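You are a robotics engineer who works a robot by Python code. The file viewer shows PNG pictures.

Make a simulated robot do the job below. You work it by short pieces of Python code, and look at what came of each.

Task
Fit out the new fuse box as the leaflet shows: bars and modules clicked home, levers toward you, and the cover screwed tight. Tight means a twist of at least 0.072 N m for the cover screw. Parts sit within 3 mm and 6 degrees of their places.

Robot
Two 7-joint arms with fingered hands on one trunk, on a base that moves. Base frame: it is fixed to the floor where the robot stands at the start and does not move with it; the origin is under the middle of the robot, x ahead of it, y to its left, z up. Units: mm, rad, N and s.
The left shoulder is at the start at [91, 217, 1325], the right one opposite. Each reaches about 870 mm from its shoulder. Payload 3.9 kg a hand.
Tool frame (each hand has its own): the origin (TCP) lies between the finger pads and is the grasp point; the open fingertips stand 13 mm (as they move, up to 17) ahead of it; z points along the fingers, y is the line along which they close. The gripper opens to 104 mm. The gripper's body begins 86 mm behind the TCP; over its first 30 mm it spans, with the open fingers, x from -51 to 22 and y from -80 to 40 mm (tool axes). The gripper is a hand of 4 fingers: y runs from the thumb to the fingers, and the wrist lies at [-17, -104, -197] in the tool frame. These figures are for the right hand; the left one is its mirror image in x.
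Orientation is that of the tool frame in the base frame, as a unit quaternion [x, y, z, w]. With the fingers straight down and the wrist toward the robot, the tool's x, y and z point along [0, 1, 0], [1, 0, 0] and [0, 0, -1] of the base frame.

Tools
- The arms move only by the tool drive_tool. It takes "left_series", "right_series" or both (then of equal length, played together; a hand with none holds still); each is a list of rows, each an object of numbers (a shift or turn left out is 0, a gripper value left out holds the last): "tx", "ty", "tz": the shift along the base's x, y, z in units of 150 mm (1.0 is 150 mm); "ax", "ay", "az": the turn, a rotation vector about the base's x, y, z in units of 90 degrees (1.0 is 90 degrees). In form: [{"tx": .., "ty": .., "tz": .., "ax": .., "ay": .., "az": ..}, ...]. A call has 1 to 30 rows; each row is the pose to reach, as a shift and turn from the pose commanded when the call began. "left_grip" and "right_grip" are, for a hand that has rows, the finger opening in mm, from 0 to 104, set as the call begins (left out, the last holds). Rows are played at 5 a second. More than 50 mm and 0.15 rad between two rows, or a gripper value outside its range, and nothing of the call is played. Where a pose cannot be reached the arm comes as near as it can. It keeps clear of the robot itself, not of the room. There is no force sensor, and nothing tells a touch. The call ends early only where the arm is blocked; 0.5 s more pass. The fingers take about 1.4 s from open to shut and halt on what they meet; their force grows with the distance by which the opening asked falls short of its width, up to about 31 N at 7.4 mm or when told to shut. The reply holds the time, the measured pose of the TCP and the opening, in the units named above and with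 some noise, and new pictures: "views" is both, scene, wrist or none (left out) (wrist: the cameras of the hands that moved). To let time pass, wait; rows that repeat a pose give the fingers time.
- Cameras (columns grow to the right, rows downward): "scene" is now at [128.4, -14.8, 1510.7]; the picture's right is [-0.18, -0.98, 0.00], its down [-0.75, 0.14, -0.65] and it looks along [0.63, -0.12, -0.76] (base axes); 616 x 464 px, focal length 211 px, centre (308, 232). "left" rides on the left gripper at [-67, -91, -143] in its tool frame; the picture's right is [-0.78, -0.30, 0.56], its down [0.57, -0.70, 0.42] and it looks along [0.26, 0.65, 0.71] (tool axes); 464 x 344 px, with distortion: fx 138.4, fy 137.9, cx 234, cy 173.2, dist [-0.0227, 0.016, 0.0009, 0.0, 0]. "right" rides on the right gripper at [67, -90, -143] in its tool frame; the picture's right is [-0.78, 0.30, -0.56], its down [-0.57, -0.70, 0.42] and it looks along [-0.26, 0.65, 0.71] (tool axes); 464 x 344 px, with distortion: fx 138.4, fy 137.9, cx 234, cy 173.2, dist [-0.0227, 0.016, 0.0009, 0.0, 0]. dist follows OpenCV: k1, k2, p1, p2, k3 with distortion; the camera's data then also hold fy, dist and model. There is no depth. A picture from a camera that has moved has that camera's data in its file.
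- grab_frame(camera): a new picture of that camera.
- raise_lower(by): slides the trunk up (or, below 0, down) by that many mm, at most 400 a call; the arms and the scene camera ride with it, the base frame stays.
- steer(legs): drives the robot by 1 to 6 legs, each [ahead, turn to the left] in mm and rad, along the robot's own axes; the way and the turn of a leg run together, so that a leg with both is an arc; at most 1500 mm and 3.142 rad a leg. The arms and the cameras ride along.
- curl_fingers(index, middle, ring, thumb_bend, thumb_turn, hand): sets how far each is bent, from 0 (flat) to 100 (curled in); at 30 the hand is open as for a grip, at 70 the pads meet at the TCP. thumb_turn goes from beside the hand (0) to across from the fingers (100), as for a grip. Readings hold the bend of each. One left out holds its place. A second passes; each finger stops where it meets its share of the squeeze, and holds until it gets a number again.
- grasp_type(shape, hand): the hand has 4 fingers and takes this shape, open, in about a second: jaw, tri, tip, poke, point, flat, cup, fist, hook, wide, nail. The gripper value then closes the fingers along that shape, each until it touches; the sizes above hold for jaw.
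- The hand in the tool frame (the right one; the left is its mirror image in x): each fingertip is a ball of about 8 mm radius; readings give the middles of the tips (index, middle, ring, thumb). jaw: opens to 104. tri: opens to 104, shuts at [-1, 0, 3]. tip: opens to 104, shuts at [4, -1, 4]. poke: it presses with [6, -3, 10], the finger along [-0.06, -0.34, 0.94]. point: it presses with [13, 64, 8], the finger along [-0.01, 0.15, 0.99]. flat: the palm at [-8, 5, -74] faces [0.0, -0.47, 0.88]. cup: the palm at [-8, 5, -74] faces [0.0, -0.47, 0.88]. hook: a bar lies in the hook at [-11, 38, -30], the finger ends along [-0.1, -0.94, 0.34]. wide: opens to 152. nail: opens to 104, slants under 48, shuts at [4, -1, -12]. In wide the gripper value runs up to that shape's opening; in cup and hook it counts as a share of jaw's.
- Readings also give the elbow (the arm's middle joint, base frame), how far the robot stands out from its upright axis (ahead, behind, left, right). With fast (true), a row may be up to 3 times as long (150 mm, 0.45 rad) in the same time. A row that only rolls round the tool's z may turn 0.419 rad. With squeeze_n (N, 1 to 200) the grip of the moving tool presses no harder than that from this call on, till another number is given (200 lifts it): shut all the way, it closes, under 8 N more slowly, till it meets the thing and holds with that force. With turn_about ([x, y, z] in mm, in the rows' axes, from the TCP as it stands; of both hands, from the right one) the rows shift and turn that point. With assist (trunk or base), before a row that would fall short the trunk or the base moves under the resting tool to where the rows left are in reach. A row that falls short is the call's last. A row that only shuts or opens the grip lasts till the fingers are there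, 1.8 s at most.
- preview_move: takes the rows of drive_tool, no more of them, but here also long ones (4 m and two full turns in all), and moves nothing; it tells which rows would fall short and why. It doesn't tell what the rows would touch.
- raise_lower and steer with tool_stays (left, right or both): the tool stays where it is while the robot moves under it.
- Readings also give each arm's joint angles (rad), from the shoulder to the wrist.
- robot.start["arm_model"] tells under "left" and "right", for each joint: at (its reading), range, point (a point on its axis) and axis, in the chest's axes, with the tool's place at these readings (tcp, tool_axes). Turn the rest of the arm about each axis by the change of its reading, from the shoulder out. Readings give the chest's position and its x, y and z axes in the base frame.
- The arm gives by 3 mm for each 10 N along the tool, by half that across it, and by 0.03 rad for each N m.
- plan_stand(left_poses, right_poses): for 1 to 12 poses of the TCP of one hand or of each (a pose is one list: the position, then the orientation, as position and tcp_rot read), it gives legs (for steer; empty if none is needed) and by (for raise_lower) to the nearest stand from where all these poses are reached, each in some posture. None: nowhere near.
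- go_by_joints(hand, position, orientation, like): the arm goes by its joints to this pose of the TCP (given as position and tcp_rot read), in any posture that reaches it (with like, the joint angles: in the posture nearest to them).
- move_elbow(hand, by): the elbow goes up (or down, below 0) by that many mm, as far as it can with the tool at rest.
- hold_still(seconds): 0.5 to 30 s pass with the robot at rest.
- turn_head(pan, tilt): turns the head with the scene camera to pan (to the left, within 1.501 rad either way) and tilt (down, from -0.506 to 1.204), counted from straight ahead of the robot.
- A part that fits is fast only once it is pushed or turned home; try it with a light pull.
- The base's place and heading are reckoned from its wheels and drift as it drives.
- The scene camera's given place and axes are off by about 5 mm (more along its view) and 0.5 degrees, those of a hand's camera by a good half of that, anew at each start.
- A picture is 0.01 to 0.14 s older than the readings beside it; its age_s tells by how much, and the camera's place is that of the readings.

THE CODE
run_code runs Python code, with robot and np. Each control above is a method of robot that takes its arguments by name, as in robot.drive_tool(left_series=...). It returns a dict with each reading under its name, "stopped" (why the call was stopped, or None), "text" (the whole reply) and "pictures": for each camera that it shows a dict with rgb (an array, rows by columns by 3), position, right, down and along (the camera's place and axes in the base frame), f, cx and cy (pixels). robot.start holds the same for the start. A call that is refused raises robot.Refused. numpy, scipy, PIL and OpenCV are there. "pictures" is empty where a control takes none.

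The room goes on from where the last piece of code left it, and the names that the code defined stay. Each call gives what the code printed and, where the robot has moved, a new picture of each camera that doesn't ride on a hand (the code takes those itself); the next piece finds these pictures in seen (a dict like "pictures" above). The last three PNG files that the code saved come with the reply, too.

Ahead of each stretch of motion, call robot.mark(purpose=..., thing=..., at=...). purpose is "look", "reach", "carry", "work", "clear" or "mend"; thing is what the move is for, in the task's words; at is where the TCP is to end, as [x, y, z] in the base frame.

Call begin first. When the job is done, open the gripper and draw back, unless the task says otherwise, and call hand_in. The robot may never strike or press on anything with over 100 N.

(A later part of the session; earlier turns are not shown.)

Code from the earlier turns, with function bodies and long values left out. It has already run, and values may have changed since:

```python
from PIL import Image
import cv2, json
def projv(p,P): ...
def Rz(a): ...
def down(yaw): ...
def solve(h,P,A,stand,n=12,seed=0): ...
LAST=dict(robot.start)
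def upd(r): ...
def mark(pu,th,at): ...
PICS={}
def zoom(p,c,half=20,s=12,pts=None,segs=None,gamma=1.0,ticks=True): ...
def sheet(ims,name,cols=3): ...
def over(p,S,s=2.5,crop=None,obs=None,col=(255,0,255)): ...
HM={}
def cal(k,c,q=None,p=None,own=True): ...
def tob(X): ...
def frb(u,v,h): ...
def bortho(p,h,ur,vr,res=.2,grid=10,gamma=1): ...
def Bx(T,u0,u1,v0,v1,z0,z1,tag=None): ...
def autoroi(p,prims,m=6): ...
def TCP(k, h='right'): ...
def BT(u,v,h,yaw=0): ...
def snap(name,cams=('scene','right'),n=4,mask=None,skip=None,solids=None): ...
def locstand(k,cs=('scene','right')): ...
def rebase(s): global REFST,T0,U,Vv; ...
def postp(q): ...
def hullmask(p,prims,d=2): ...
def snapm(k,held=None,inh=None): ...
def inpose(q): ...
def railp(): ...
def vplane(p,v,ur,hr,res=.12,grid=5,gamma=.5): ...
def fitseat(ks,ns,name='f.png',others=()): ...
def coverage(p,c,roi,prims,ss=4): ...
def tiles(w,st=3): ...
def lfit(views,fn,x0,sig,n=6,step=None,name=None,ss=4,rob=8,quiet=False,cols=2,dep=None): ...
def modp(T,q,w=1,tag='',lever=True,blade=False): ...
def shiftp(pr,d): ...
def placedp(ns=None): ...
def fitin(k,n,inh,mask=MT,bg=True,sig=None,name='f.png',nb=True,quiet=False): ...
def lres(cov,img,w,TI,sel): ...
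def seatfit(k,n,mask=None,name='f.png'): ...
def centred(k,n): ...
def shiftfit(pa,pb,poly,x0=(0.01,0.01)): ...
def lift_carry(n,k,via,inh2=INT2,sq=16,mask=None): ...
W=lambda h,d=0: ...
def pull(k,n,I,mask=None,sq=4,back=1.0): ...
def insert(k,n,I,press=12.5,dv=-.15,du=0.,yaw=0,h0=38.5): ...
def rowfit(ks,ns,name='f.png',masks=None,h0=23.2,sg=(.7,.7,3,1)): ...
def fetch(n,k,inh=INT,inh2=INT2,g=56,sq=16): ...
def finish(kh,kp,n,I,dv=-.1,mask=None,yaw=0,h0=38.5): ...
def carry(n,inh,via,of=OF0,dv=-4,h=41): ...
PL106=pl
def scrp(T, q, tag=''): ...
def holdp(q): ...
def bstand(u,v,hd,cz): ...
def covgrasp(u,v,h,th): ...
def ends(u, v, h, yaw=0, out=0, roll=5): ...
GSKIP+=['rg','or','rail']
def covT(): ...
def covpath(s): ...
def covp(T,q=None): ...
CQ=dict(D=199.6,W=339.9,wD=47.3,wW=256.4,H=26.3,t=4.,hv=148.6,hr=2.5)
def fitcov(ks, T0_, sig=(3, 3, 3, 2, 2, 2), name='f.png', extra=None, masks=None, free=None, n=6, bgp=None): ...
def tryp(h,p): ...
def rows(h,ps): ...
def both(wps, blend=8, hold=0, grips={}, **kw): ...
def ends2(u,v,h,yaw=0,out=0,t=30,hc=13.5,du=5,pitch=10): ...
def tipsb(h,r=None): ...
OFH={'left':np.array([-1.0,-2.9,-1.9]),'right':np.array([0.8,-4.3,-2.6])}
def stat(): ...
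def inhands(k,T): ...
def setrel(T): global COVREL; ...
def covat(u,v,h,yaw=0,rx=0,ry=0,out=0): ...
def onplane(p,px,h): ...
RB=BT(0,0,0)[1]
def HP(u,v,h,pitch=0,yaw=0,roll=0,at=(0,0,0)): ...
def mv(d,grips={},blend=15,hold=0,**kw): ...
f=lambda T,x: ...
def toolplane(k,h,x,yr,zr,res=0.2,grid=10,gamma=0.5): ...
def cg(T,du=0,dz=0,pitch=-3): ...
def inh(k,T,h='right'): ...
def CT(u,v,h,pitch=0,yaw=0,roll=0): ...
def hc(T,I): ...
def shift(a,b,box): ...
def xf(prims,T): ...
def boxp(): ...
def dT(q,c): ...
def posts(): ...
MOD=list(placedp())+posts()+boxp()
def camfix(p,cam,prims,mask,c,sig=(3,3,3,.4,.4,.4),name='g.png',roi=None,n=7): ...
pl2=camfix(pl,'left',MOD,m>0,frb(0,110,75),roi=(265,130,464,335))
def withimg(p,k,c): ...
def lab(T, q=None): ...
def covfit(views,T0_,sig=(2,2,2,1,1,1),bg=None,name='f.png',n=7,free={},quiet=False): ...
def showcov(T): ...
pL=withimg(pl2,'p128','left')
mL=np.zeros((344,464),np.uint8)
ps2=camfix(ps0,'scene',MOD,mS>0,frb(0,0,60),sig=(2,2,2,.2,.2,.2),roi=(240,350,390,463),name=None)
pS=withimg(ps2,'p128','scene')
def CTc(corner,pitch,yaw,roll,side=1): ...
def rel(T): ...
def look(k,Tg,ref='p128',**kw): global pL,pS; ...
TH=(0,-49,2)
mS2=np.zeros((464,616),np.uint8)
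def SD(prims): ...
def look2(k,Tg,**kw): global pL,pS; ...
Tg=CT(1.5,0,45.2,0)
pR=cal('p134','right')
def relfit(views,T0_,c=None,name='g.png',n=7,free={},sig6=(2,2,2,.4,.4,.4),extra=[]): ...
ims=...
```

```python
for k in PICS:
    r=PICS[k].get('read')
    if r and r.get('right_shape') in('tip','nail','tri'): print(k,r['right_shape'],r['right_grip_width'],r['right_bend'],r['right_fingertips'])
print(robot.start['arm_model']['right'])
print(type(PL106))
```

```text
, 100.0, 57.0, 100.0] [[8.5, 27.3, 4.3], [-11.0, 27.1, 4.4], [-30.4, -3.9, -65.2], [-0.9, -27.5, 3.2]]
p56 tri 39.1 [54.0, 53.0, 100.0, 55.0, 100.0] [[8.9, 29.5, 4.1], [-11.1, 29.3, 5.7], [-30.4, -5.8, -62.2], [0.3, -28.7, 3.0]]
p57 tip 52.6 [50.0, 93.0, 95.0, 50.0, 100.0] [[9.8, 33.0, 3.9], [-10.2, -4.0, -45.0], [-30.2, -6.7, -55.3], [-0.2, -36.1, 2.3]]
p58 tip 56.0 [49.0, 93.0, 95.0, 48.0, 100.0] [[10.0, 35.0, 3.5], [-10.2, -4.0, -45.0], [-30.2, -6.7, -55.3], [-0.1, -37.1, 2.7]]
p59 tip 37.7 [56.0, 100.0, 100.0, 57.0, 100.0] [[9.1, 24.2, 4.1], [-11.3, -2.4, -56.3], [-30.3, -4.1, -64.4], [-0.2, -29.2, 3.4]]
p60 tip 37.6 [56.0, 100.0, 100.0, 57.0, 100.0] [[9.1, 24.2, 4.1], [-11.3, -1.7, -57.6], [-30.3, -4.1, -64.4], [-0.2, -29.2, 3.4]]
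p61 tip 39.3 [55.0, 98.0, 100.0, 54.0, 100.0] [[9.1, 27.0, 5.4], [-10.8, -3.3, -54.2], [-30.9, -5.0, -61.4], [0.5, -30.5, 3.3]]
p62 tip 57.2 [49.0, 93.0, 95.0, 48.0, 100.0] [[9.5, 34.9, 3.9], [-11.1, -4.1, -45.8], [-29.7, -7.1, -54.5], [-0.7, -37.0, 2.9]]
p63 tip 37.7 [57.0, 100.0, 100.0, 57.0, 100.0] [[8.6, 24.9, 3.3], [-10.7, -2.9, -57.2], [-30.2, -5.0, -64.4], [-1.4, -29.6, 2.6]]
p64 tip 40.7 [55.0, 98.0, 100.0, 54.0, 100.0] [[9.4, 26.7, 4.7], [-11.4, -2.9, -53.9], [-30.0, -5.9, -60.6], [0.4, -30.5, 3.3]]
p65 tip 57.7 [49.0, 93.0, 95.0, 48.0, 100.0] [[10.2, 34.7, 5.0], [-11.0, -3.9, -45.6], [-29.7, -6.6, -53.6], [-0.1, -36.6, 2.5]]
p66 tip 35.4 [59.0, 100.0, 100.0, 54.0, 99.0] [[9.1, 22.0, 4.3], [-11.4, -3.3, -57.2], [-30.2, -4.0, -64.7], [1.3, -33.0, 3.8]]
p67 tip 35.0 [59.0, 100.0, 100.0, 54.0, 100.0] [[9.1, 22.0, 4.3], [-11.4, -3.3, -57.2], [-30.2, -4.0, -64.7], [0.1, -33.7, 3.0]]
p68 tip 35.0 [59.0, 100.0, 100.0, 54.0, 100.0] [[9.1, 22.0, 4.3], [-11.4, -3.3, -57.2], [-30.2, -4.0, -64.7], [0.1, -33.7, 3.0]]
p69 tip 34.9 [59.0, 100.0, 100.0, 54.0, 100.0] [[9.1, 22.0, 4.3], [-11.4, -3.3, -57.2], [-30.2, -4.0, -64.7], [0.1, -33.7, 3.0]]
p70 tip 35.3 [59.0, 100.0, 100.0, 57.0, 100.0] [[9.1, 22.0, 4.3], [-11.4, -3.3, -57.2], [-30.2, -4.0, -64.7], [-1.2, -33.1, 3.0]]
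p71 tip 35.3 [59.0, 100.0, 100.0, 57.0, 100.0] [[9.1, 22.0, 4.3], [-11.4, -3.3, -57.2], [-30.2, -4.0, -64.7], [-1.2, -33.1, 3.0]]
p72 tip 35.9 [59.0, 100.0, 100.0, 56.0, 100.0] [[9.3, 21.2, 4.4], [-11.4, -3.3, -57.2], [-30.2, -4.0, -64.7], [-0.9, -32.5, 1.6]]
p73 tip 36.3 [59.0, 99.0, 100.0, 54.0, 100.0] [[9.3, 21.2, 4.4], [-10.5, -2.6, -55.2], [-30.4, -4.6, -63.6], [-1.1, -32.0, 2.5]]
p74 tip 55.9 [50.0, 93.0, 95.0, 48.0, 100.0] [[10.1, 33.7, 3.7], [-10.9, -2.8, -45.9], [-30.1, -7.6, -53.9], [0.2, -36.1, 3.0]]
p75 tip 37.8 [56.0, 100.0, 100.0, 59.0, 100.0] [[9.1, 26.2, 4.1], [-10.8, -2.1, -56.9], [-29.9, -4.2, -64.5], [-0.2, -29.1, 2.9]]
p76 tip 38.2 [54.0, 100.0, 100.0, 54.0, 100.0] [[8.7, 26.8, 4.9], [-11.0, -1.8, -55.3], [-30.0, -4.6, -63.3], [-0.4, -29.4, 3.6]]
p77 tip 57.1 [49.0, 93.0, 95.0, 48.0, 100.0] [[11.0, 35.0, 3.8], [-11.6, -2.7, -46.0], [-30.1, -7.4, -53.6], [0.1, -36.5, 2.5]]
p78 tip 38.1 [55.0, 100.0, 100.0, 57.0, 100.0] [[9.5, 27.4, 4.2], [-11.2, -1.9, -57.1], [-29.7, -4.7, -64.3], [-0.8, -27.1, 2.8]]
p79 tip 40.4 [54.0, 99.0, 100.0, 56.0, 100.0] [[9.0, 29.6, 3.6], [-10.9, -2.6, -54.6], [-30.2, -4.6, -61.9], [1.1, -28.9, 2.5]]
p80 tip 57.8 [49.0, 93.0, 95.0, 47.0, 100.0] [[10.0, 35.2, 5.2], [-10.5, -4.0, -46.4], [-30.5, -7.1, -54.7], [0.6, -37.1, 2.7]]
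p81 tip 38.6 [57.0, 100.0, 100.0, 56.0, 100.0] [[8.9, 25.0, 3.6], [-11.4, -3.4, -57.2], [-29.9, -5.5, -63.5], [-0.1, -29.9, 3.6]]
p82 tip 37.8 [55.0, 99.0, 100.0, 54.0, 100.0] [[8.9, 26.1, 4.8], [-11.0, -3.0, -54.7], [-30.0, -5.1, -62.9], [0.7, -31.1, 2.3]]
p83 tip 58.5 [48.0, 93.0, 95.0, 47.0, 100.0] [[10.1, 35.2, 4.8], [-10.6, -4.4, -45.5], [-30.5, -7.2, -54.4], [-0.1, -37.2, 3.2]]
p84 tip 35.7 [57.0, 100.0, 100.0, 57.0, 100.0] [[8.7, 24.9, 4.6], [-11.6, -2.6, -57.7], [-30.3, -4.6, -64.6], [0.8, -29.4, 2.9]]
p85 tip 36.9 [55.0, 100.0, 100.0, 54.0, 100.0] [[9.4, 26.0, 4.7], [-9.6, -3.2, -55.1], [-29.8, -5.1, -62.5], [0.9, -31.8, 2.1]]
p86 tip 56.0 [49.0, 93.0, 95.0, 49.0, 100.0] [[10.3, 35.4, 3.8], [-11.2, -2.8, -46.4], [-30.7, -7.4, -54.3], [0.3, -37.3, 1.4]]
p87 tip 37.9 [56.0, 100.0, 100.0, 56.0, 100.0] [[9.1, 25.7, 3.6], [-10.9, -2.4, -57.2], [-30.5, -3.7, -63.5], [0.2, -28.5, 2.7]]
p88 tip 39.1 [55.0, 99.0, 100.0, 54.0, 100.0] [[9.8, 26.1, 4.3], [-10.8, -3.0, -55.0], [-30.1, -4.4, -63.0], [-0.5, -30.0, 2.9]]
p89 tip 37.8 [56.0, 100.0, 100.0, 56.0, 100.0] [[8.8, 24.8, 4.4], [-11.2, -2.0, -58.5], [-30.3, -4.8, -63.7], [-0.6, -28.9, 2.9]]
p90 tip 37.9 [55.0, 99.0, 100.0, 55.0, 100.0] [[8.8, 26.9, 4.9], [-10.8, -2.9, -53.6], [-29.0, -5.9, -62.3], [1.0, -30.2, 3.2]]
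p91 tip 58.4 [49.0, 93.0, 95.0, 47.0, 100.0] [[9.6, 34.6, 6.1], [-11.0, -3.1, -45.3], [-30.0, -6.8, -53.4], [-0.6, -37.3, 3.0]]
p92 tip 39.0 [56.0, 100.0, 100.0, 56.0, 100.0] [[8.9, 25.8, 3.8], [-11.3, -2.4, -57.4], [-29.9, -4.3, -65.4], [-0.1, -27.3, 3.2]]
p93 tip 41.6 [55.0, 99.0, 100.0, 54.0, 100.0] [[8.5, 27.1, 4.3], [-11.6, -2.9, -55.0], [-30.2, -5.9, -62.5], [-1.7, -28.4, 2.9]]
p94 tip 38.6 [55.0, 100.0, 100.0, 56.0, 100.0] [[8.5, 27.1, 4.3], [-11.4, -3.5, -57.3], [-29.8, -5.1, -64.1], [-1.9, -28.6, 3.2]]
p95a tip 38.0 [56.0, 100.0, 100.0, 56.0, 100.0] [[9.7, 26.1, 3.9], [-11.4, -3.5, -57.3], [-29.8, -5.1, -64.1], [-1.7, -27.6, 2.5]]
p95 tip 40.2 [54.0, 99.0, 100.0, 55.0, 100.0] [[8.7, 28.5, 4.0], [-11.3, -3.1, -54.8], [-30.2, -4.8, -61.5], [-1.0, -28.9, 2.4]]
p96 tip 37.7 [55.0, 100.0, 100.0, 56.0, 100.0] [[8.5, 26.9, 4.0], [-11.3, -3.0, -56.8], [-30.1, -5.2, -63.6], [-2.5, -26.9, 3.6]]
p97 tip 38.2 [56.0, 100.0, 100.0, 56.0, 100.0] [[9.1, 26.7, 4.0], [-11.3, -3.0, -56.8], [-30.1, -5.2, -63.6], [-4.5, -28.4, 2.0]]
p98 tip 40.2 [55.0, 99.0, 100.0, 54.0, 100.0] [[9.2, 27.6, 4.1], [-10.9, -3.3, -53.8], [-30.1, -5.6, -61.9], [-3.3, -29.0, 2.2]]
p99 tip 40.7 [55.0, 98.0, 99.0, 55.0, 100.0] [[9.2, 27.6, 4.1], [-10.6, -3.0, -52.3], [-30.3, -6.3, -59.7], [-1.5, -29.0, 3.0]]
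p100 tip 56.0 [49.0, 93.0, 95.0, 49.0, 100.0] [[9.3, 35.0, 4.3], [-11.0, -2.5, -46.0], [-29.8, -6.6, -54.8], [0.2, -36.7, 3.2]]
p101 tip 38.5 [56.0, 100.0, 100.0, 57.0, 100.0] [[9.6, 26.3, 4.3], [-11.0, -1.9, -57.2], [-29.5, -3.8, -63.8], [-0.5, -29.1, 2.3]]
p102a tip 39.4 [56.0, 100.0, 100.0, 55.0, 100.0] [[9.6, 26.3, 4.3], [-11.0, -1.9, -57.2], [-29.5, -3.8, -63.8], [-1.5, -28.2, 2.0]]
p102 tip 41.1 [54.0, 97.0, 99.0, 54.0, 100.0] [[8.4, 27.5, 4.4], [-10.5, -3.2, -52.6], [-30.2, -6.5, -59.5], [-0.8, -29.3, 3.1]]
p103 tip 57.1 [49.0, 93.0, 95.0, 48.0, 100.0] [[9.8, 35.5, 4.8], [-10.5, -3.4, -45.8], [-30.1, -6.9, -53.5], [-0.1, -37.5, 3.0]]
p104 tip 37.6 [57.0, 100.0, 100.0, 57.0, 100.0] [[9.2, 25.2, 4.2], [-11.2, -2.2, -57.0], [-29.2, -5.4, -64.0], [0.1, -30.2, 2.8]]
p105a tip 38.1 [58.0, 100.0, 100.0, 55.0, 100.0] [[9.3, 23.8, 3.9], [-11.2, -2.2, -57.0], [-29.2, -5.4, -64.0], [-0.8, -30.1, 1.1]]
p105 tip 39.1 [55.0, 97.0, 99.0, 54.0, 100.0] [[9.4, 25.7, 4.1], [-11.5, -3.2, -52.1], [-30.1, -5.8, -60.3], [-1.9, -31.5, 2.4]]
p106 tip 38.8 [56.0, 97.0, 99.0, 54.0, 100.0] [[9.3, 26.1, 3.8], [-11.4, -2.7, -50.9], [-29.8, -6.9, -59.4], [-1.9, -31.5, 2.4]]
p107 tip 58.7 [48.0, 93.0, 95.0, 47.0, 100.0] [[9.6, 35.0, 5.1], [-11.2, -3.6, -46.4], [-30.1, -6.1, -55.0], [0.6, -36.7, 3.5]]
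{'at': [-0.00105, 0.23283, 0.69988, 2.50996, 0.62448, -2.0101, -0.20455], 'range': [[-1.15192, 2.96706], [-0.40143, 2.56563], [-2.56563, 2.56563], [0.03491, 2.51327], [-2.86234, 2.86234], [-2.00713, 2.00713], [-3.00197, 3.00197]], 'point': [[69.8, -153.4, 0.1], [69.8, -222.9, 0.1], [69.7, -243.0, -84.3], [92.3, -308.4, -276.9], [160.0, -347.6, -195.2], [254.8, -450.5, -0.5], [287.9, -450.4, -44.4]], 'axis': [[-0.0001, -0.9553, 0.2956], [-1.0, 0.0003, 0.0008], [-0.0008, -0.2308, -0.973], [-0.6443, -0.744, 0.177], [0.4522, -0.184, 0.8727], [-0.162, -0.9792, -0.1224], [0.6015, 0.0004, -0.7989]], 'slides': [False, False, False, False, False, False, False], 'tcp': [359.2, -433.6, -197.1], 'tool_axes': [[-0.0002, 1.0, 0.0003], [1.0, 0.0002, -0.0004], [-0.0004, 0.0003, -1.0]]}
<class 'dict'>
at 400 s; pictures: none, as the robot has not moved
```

```python
L=[(k,PICS[k]['read']['right_shape'],PICS[k]['read']['right_grip_width']) for k in PICS if PICS[k].get('read') and 'right' in PICS[k] and PICS[k]['read'].get('right_grip_width',99)<30]
print(L)
ims=[]
for k,s,g in sorted(L,key=lambda x:x[2])[:6]:
    p=cal(k,'right'); T=TCP(k); tp=np.array(PICS[k]['read']['right_fingertips']); print(k,tp.tolist())
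    sg={}
    for nm,x,y in (('tip',3.7,-0.5),('tri',-1.8,0)): sg[nm]=(T[0]+T[1]@np.array([x,y,2]),T[0]+T[1]@np.array([x,y,22]))
    ims.append(over(p,sg,s=8,crop=(185,155,265,235)))
sheet(ims,'a.png',cols=3)
```

```text
[('p8', 'tri', 8.7), ('p9', 'tri', 8.6), ('p10', 'tri', 8.5), ('p11', 'tri', 8.5), ('p12', 'tri', 7.5), ('p13', 'tri', 20.5), ('p14', 'tri', 15.7), ('p15', 'tri', 12.7), ('p16', 'tri', 11.8), ('p17', 'fingers', 15.2), ('p18', 'tri', 7.4), ('p19', 'tri', 4.1), ('p20', 'tri', 25.3), ('p21', 'tri', 7.8), ('p22', 'tri', 2.4), ('p23', 'tri', 3.2), ('p24', 'tri', 3.2), ('p25', 'tri', 2.1), ('p26', 'tri', 14.5), ('p27', 'tri', 6.5), ('p28', 'tri', 3.4), ('p29', 'tri', 1.4), ('p30', 'tri', 1.4), ('p31', 'tri', 0.8), ('p32', 'tri', 14.1), ('p33', 'tri', 2.4), ('p34', 'tri', 1.9), ('p35', 'tri', 29.2), ('p36', 'tri', 8.1), ('p37', 'tri', 8.0), ('p38', 'tri', 7.1), ('p39', 'tri', 7.4), ('p40', 'tri', 26.8), ('p41', 'tri', 29.3), ('p42', 'tri', 9.3), ('p43', 'tri', 8.9), ('p44', 'tri', 7.3), ('p45', 'tri', 25.3), ('p46', 'tri', 28.1), ('p47', 'tri', 7.2), ('p48', 'tri', 5.0), ('p49', 'tri', 27.4), ('p50', 'tri', 27.4)]
p31 [[7.9, 8.9, 3.3], [-10.6, 8.7, 4.1], [-30.7, -3.7, -64.2], [-0.1, -7.3, 2.1]]
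p29 [[7.9, 8.9, 3.3], [-10.6, 8.7, 4.1], [-29.9, -5.9, -60.1], [0.3, -9.2, 2.8]]
p30 [[7.9, 8.9, 3.3], [-10.6, 8.7, 4.1], [-29.6, -5.4, -61.0], [-0.3, -8.7, 1.7]]
p34 [[6.8, 7.9, 3.6], [-11.0, 7.1, 2.8], [-29.6, -6.1, -60.1], [0.9, -6.3, 1.8]]
p25 [[8.3, 8.5, 3.6], [-11.4, 7.5, 4.5], [-30.2, -4.5, -64.0], [-0.2, -9.4, 2.0]]
p22 [[7.3, 9.1, 4.1], [-10.4, 8.2, 3.4], [-30.3, -6.0, -60.9], [-0.3, -10.4, 2.1]]
at 400 s; pictures: a.png
```

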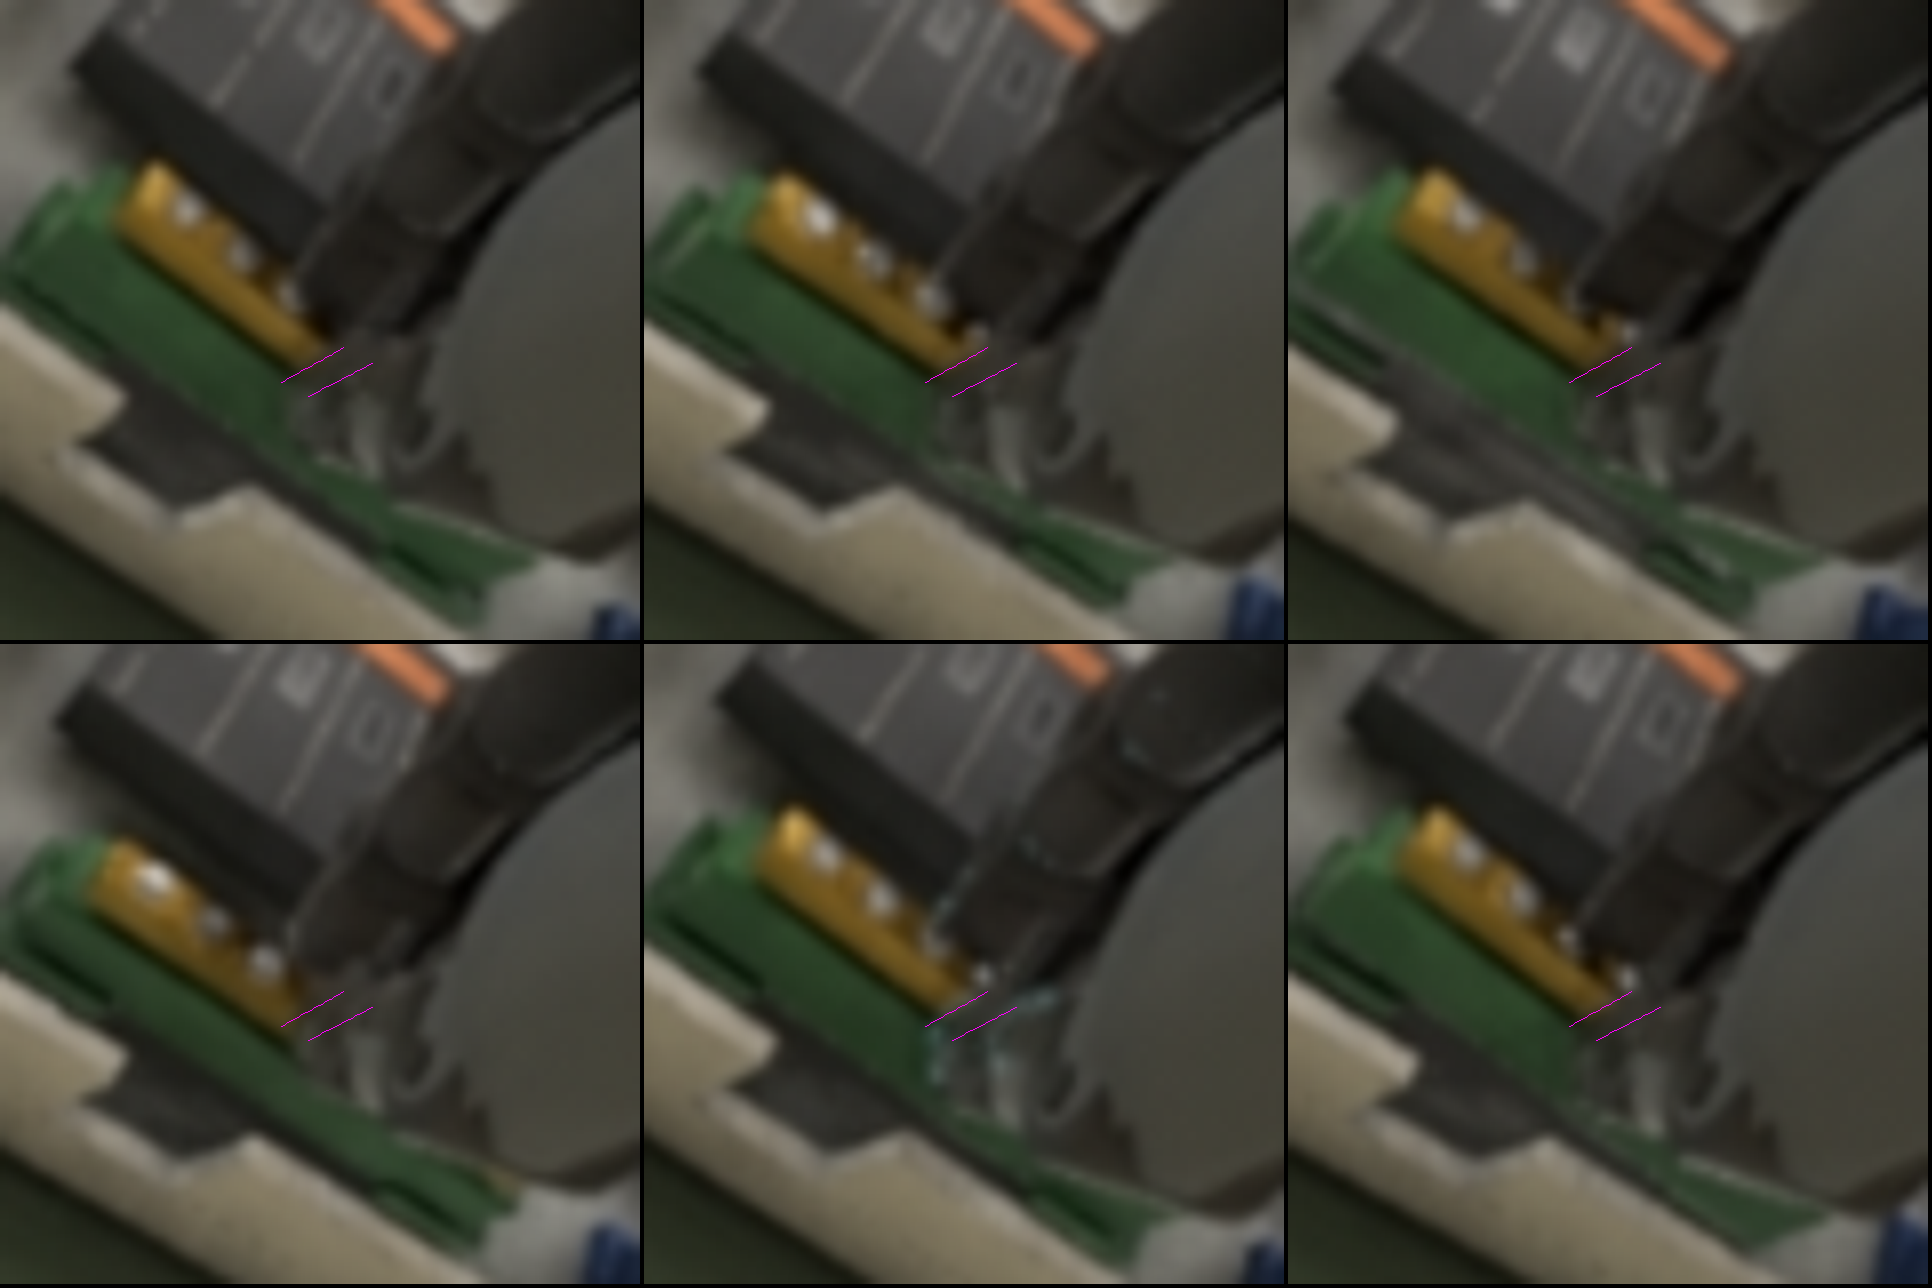

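```python
IX=(11,49.5,3.7)
cn=np.array([100,-170.3]); dr=np.array([0.51,-0.86])
def NP(dist,h=45.2): return HP(*(cn+dr*dist),h,pitch=15,yaw=5,roll=25,at=IX)
# screw pinch frame: pinch line horizontal, hand tilted about it toward the camera side
PL=np.array([7.4,21.5,0.8]); PL/=np.linalg.norm(PL); PM=np.array([3.7,-0.3,3.4])
def SP(u,v,h,yaw=40,tilt=12,at=PM):
    z=np.array([0,0,1.])-PL*PL[2]; z/=np.linalg.norm(z); x=np.cross(PL,z)
    dn=z*np.cos(np.radians(tilt))+x*np.sin(np.radians(tilt)); x2=np.cross(PL,dn)
    M=np.stack([x2,PL,dn],1)      # pinch frame in tool axes
    A=RB@Rz(yaw-19)@down(0)@M.T
    return (frb(u,v,h)-A@np.array(at,float),A)
g=SP(200.2,-288.5,50); print([tob(g[0]+g[1]@np.array(x)).round(1).tolist() for x in ([7.4,10.5,3.8],[0,-11,3],[67,-90,-143],[-17,-104,-197])])
d={'right':[(HP(-118,-3,66,-28,0,at=TH),12),(HP(-50,-70,135,-12,2,8),35),(NP(35,95),40),(NP(18),16),(NP(4.5),3)]}
ps=mv(d,dry=True,blend=4)
for a in ps['right']: print([tob(a[0]+OFH['right']+a[1]@np.array(x)).round(0).tolist() for x in (IX,[-33,49,0],TH,[67,-90,-143])])
```

```text
[[210.9, -284.4, 50.0], [189.6, -292.6, 50.0], [93.5, -204.1, 172.4], [76.2, -277.5, 239.3]]
17 every row is in reach
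[[-27.0, 9.0, 110.0], [-29.0, -35.0, 113.0], [-114.0, -2.0, 64.0], [-219.0, 65.0, 172.0]]
[[-22.0, -9.0, 119.0], [-23.0, -54.0, 121.0], [-113.0, -21.0, 81.0], [-210.0, 40.0, 199.0]]
[[-11.0, -35.0, 132.0], [-11.0, -79.0, 132.0], [-105.0, -47.0, 103.0], [-190.0, 4.0, 234.0]]
[[1.0, -60.0, 142.0], [3.0, -104.0, 139.0], [-95.0, -74.0, 123.0], [-167.0, -32.0, 265.0]]
[[27.0, -90.0, 132.0], [28.0, -134.0, 127.0], [-71.0, -105.0, 122.0], [-128.0, -71.0, 272.0]]
[[51.0, -119.0, 122.0], [52.0, -162.0, 115.0], [-47.0, -134.0, 121.0], [-90.0, -109.0, 278.0]]
[[74.0, -147.0, 113.0], [75.0, -190.0, 103.0], [-23.0, -163.0, 120.0], [-51.0, -147.0, 281.0]]
[[99.0, -177.0, 103.0], [99.0, -219.0, 90.0], [2.0, -194.0, 118.0], [-9.0, -187.0, 283.0]]
[[117.0, -200.0, 93.0], [117.0, -241.0, 78.0], [23.0, -219.0, 115.0], [25.0, -219.0, 280.0]]
[[115.0, -195.0, 78.0], [114.0, -237.0, 63.0], [20.0, -214.0, 100.0], [22.0, -215.0, 265.0]]
[[112.0, -191.0, 63.0], [112.0, -233.0, 49.0], [18.0, -210.0, 86.0], [19.0, -211.0, 251.0]]
[[110.0, -187.0, 49.0], [109.0, -229.0, 34.0], [15.0, -206.0, 71.0], [17.0, -206.0, 236.0]]
[[108.0, -184.0, 45.0], [107.0, -226.0, 31.0], [13.0, -203.0, 68.0], [15.0, -203.0, 233.0]]
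[[107.0, -181.0, 45.0], [106.0, -223.0, 31.0], [12.0, -200.0, 68.0], [14.0, -201.0, 233.0]]
[[105.0, -179.0, 45.0], [104.0, -221.0, 31.0], [10.0, -198.0, 68.0], [12.0, -198.0, 233.0]]
[[104.0, -176.0, 45.0], [103.0, -218.0, 31.0], [9.0, -195.0, 68.0], [11.0, -196.0, 233.0]]
[[102.0, -174.0, 45.0], [101.0, -216.0, 31.0], [8.0, -193.0, 68.0], [9.0, -194.0, 233.0]]
at 400 s; pictures: scene
```

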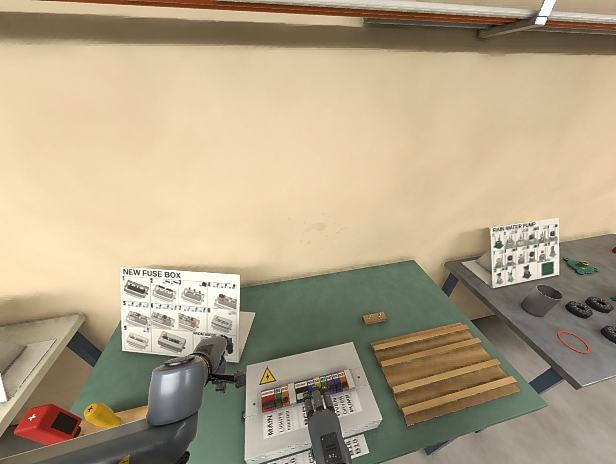

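```python
mark('reach','cover',NP(13)[0])
d['right'][-1]=(NP(13),4)
mv(d,blend=4)
snap('p135',cams=('scene','right','left'),skip=GSKIP+['cov','win'])
pR=cal('p135','right')
sheet([Image.fromarray(pR['rgb']).resize((928,688)),bortho(pR,71.5,(-35,35),(-180,-115),res=0.1)],'a.png',cols=2)
T3,q=relfit([(pR,'right',HM['right'],None)],CT(0.6,-1,45.2,0))
```

```text
right t 402.9 pos [ 629.3 -297.7  898. ] err [-0.49 -4.65 -0.85] roterr [-0.08 -0.22  0.43] grip 83.5 q [0.581, 1.445, -1.529, 1.915, 0.735, -0.173, 1.274] elb [401.3, -547.6, 1344.6]
right dev [ 0.1 -0.5  1.6] tips [[105.4, -180.9, 47.1], [105.5, -201.8, 37.9], [106.0, -223.9, 31.8], [11.2, -200.8, 67.6]]
du=0.27(0.08), dv=-0.01(0.08), da=-0.16(0.04), u0=-0.69(0.04), v0=0.45(0.08), h0=1.13(0.07), rx0=0.09(0.03), ry0=0.11(0.08), rz0=0.12(0.03) rms [2.7] last 0.01
holes [[1.28, 147.59, 71.5], [0.46, -149.61, 71.5]]
at 403 s; pictures: scene, a.png, g.png
```

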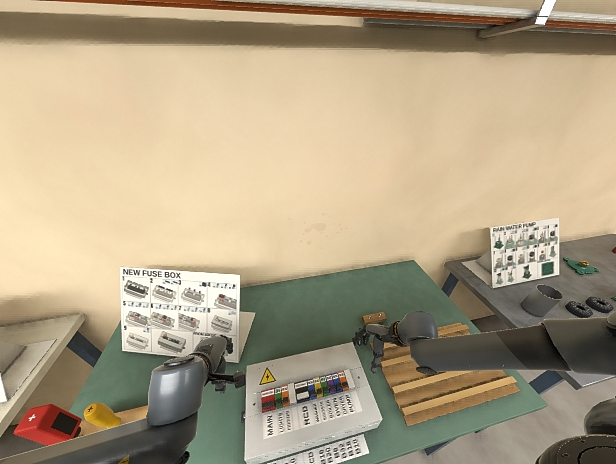

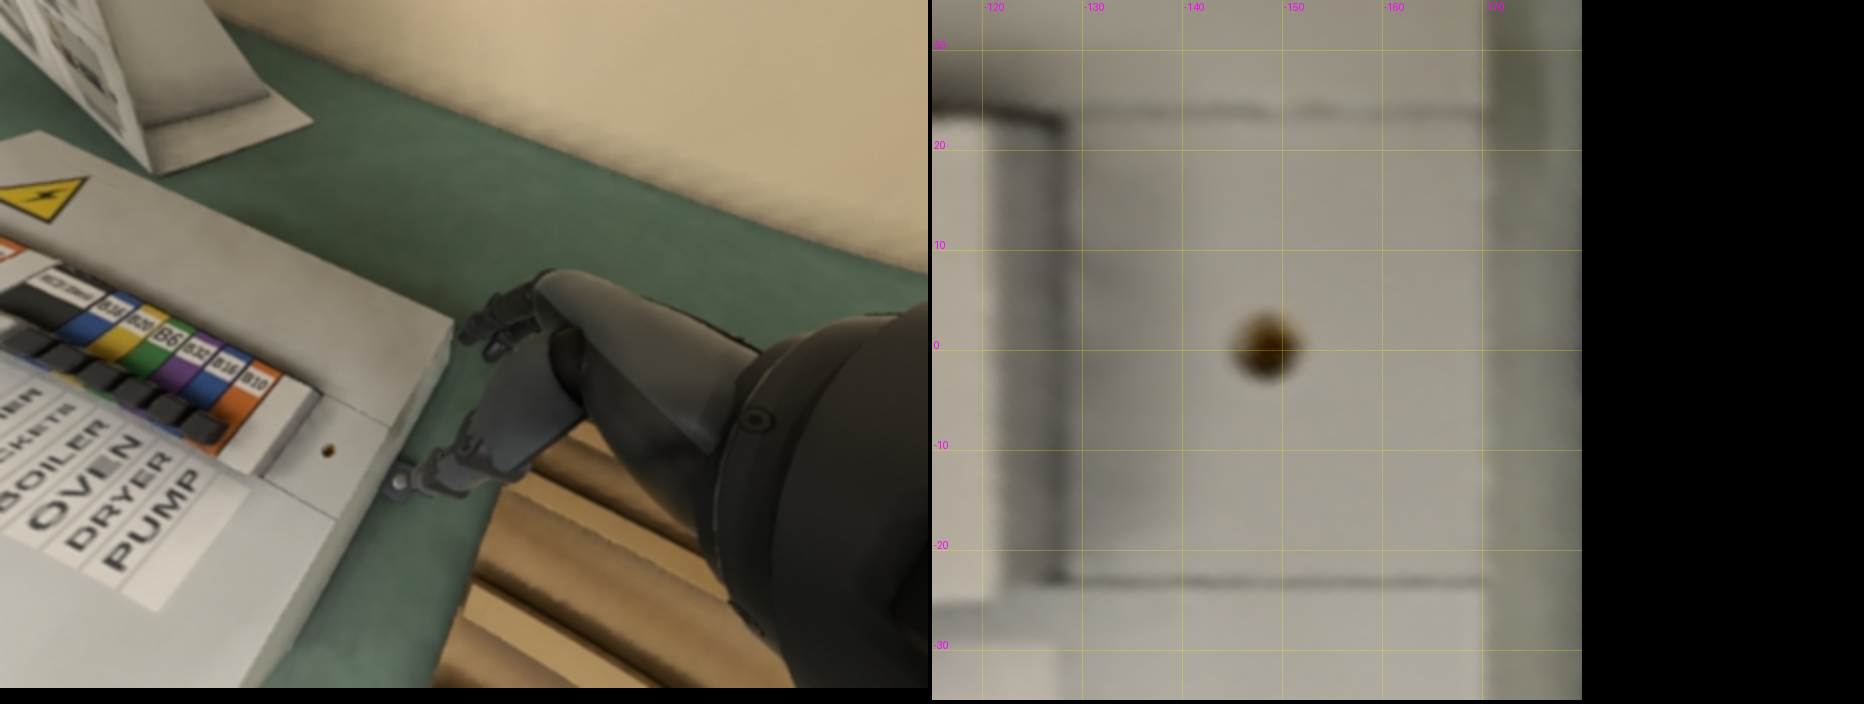

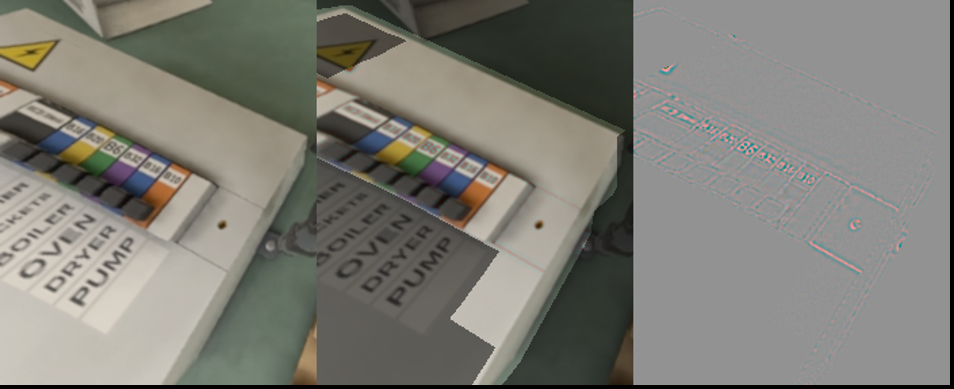

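```python
mark('work','cover',NP(4.8)[0])
mv({'right':[(NP(4.8,44.8),2)]},blend=1,hold=1)
print(LAST['right_bend'])
snap('p136',cams=('scene','right','left'),skip=GSKIP+['cov','win'])
pR=cal('p136','right')
T3,q=relfit([(pR,'right',HM['right'],None)],CT(0.3,-0.3,45.2,0))
look2('p136',None)
sheet([bortho(pR,71.5,(-30,30),(-180,-120),res=0.1),bortho(pL,71.5,(-30,30),(120,180),res=0.1)],'a.png',cols=2)
```

```text
right t 404.4 pos [ 625.  -290.   897.2] err [ 0.16 -3.49 -1.25] roterr [-0.22 -0.11  0.22] grip 81.1 q [0.531, 1.44, -1.478, 1.929, 0.682, -0.197, 1.311] elb [397.1, -550.7, 1341.6]
right dev [0.8 0.6 1.2] tips [[103.5, -174.2, 46.8], [102.0, -193.8, 37.0], [102.4, -216.0, 31.0], [7.8, -192.5, 66.9]]
[39.0, 38.0, 38.0, 38.0, 99.0]
du=-0.02(0.07), dv=0.16(0.08), da=-0.21(0.04), u0=-0.56(0.04), v0=0.81(0.07), h0=1.07(0.07), rx0=0.08(0.03), ry0=0.21(0.07), rz0=0.14(0.02) rms [2.8] last 0.01
holes [[0.83, 148.46, 71.5], [-0.28, -148.73, 71.5]]
at 404 s; pictures: scene, g.png, a.png
```

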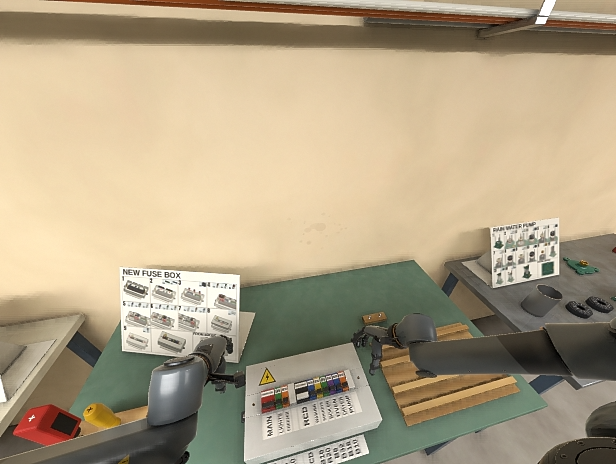

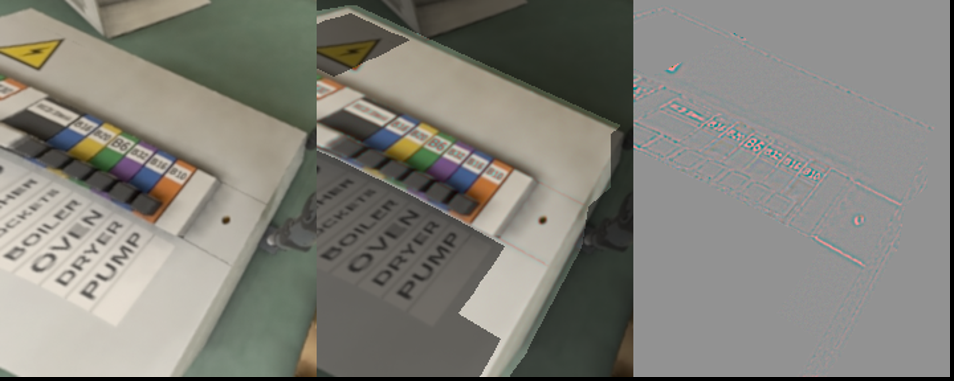

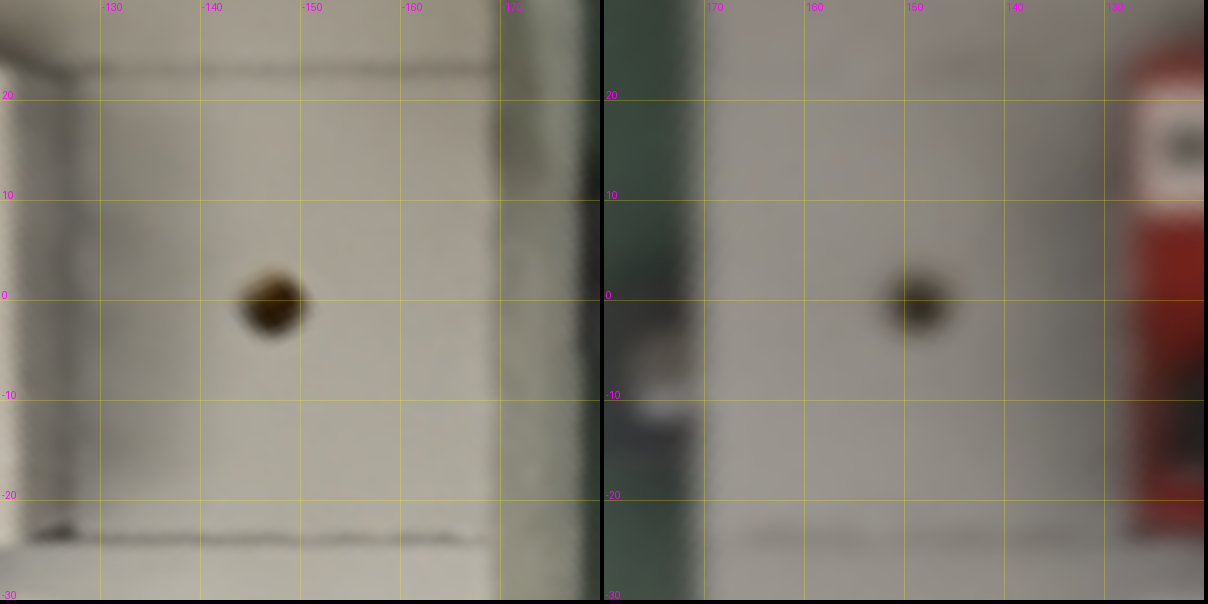

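```python
S1=np.array([200.2,-288.5]); S2=np.array([200.2,-333.5])
for yw in (25,40):
    d={'right':[(NP(16,47),8),(NP(45,85),25),(SP(*S1,70,yw),35),(SP(*S1,24,yw),10),(SP(*S1,110,yw),35),(SP(0,-148.6,110,yw),35),(SP(0,-148.6,86,yw),10),(SP(0,0,150,yw),35),(SP(0,148.6,86,yw),35)]}
    ps=mv(d,dry=True,blend=4)
    print(solve('right',*SP(0,148.6,86,yw),bstand(-376,68,2,1384))[:1] if False else '')
d={'right':[(NP(16,47),8),(NP(45,85),25),(SP(*S1,68,35),35)]}
mark('reach','cover screw',SP(*S1,24,35)[0])
mv(d,blend=6)
upd(robot.grasp_type(shape='tip',hand='right'))
print(LAST['right_grip_width'],LAST['right_fingertips'])
snap('p137',cams=('scene','right'),skip=GSKIP+['cov','win'])
pR=cal('p137','right')
sheet([Image.fromarray(pR['rgb']).resize((928,688)),zoom(pR,frb(200,-310,20),half=35,s=10,ticks=False)],'a.png',cols=2)
```

```text
36 right hand would fall short: row 30 (row 30: the arm would meet the other arm; short by 16.0 mm and 0.0 rad; the last pose is in reach with the trunk moved by 50.0 mm; with assist the robot looks for a place from which the rows are in reach)

35 every row is in reach

right t 407.3 pos [ 778.9 -375.6  910.4] err [-0.86 -4.5  -3.73] roterr [-0.22 -0.03  0.34] grip 82.7 q [0.511, 1.239, -1.304, 1.635, 0.003, -0.658, 1.548] elb [416.7, -527.8, 1292.8]
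right dev [-0.3 -0.3 -1.3] tips [[248.6, -283.9, 69.2], [248.1, -305.0, 73.9], [246.6, -326.6, 81.7], [150.9, -291.1, 62.2]]
91.4 [[12.4, 57.4, 3.1], [-11.2, -2.7, -40.4], [-29.6, -5.9, -49.8], [1.0, -59.5, 0.8]]
at 408 s; pictures: scene, a.png
```

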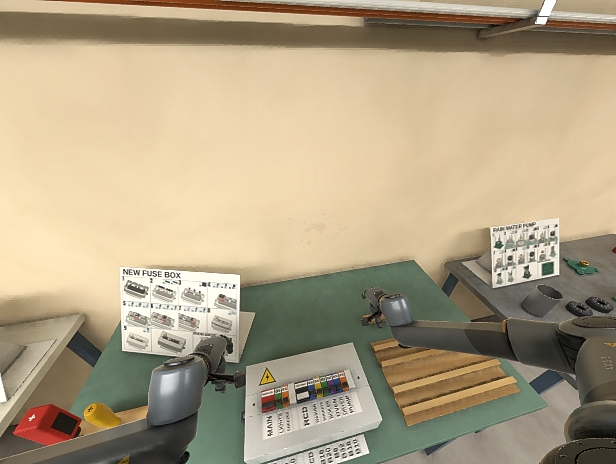

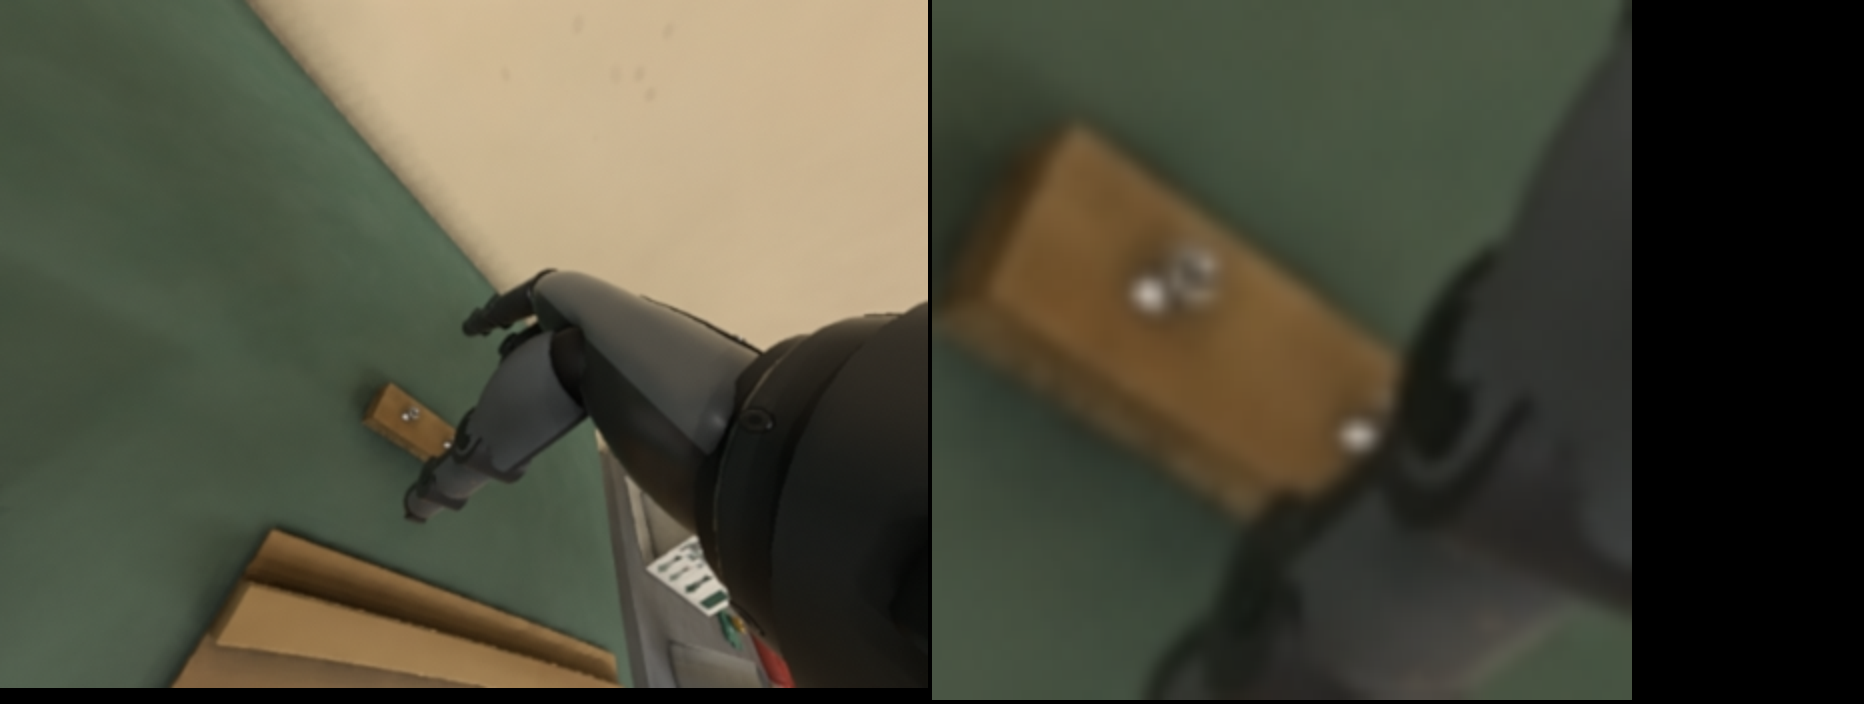

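```python
ims=[]
for k in ('p114','p115','p116','p124','p125','p137'):
    p=cal(k,'right'); print(k,tob(p['position']).round(0))
    sg={'a':(frb(200.2,-288.5,15.6),frb(200.2,-288.5,25))}
    ims.append(zoom(p,frb(200.2,-288.5,20),half=12,s=24,ticks=False,pts=[frb(200.2,-288.5,15.6),frb(200.2,-288.5,25)]))
sheet(ims,'a.png',cols=3)
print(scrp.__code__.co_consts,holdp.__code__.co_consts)
```

```text
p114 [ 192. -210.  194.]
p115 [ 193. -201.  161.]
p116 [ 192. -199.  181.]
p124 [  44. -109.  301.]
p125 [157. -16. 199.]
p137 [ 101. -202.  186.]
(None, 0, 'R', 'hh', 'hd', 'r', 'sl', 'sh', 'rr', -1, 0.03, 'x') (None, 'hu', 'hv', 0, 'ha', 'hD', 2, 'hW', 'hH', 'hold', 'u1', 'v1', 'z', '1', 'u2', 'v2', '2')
at 408 s; pictures: a.png
```

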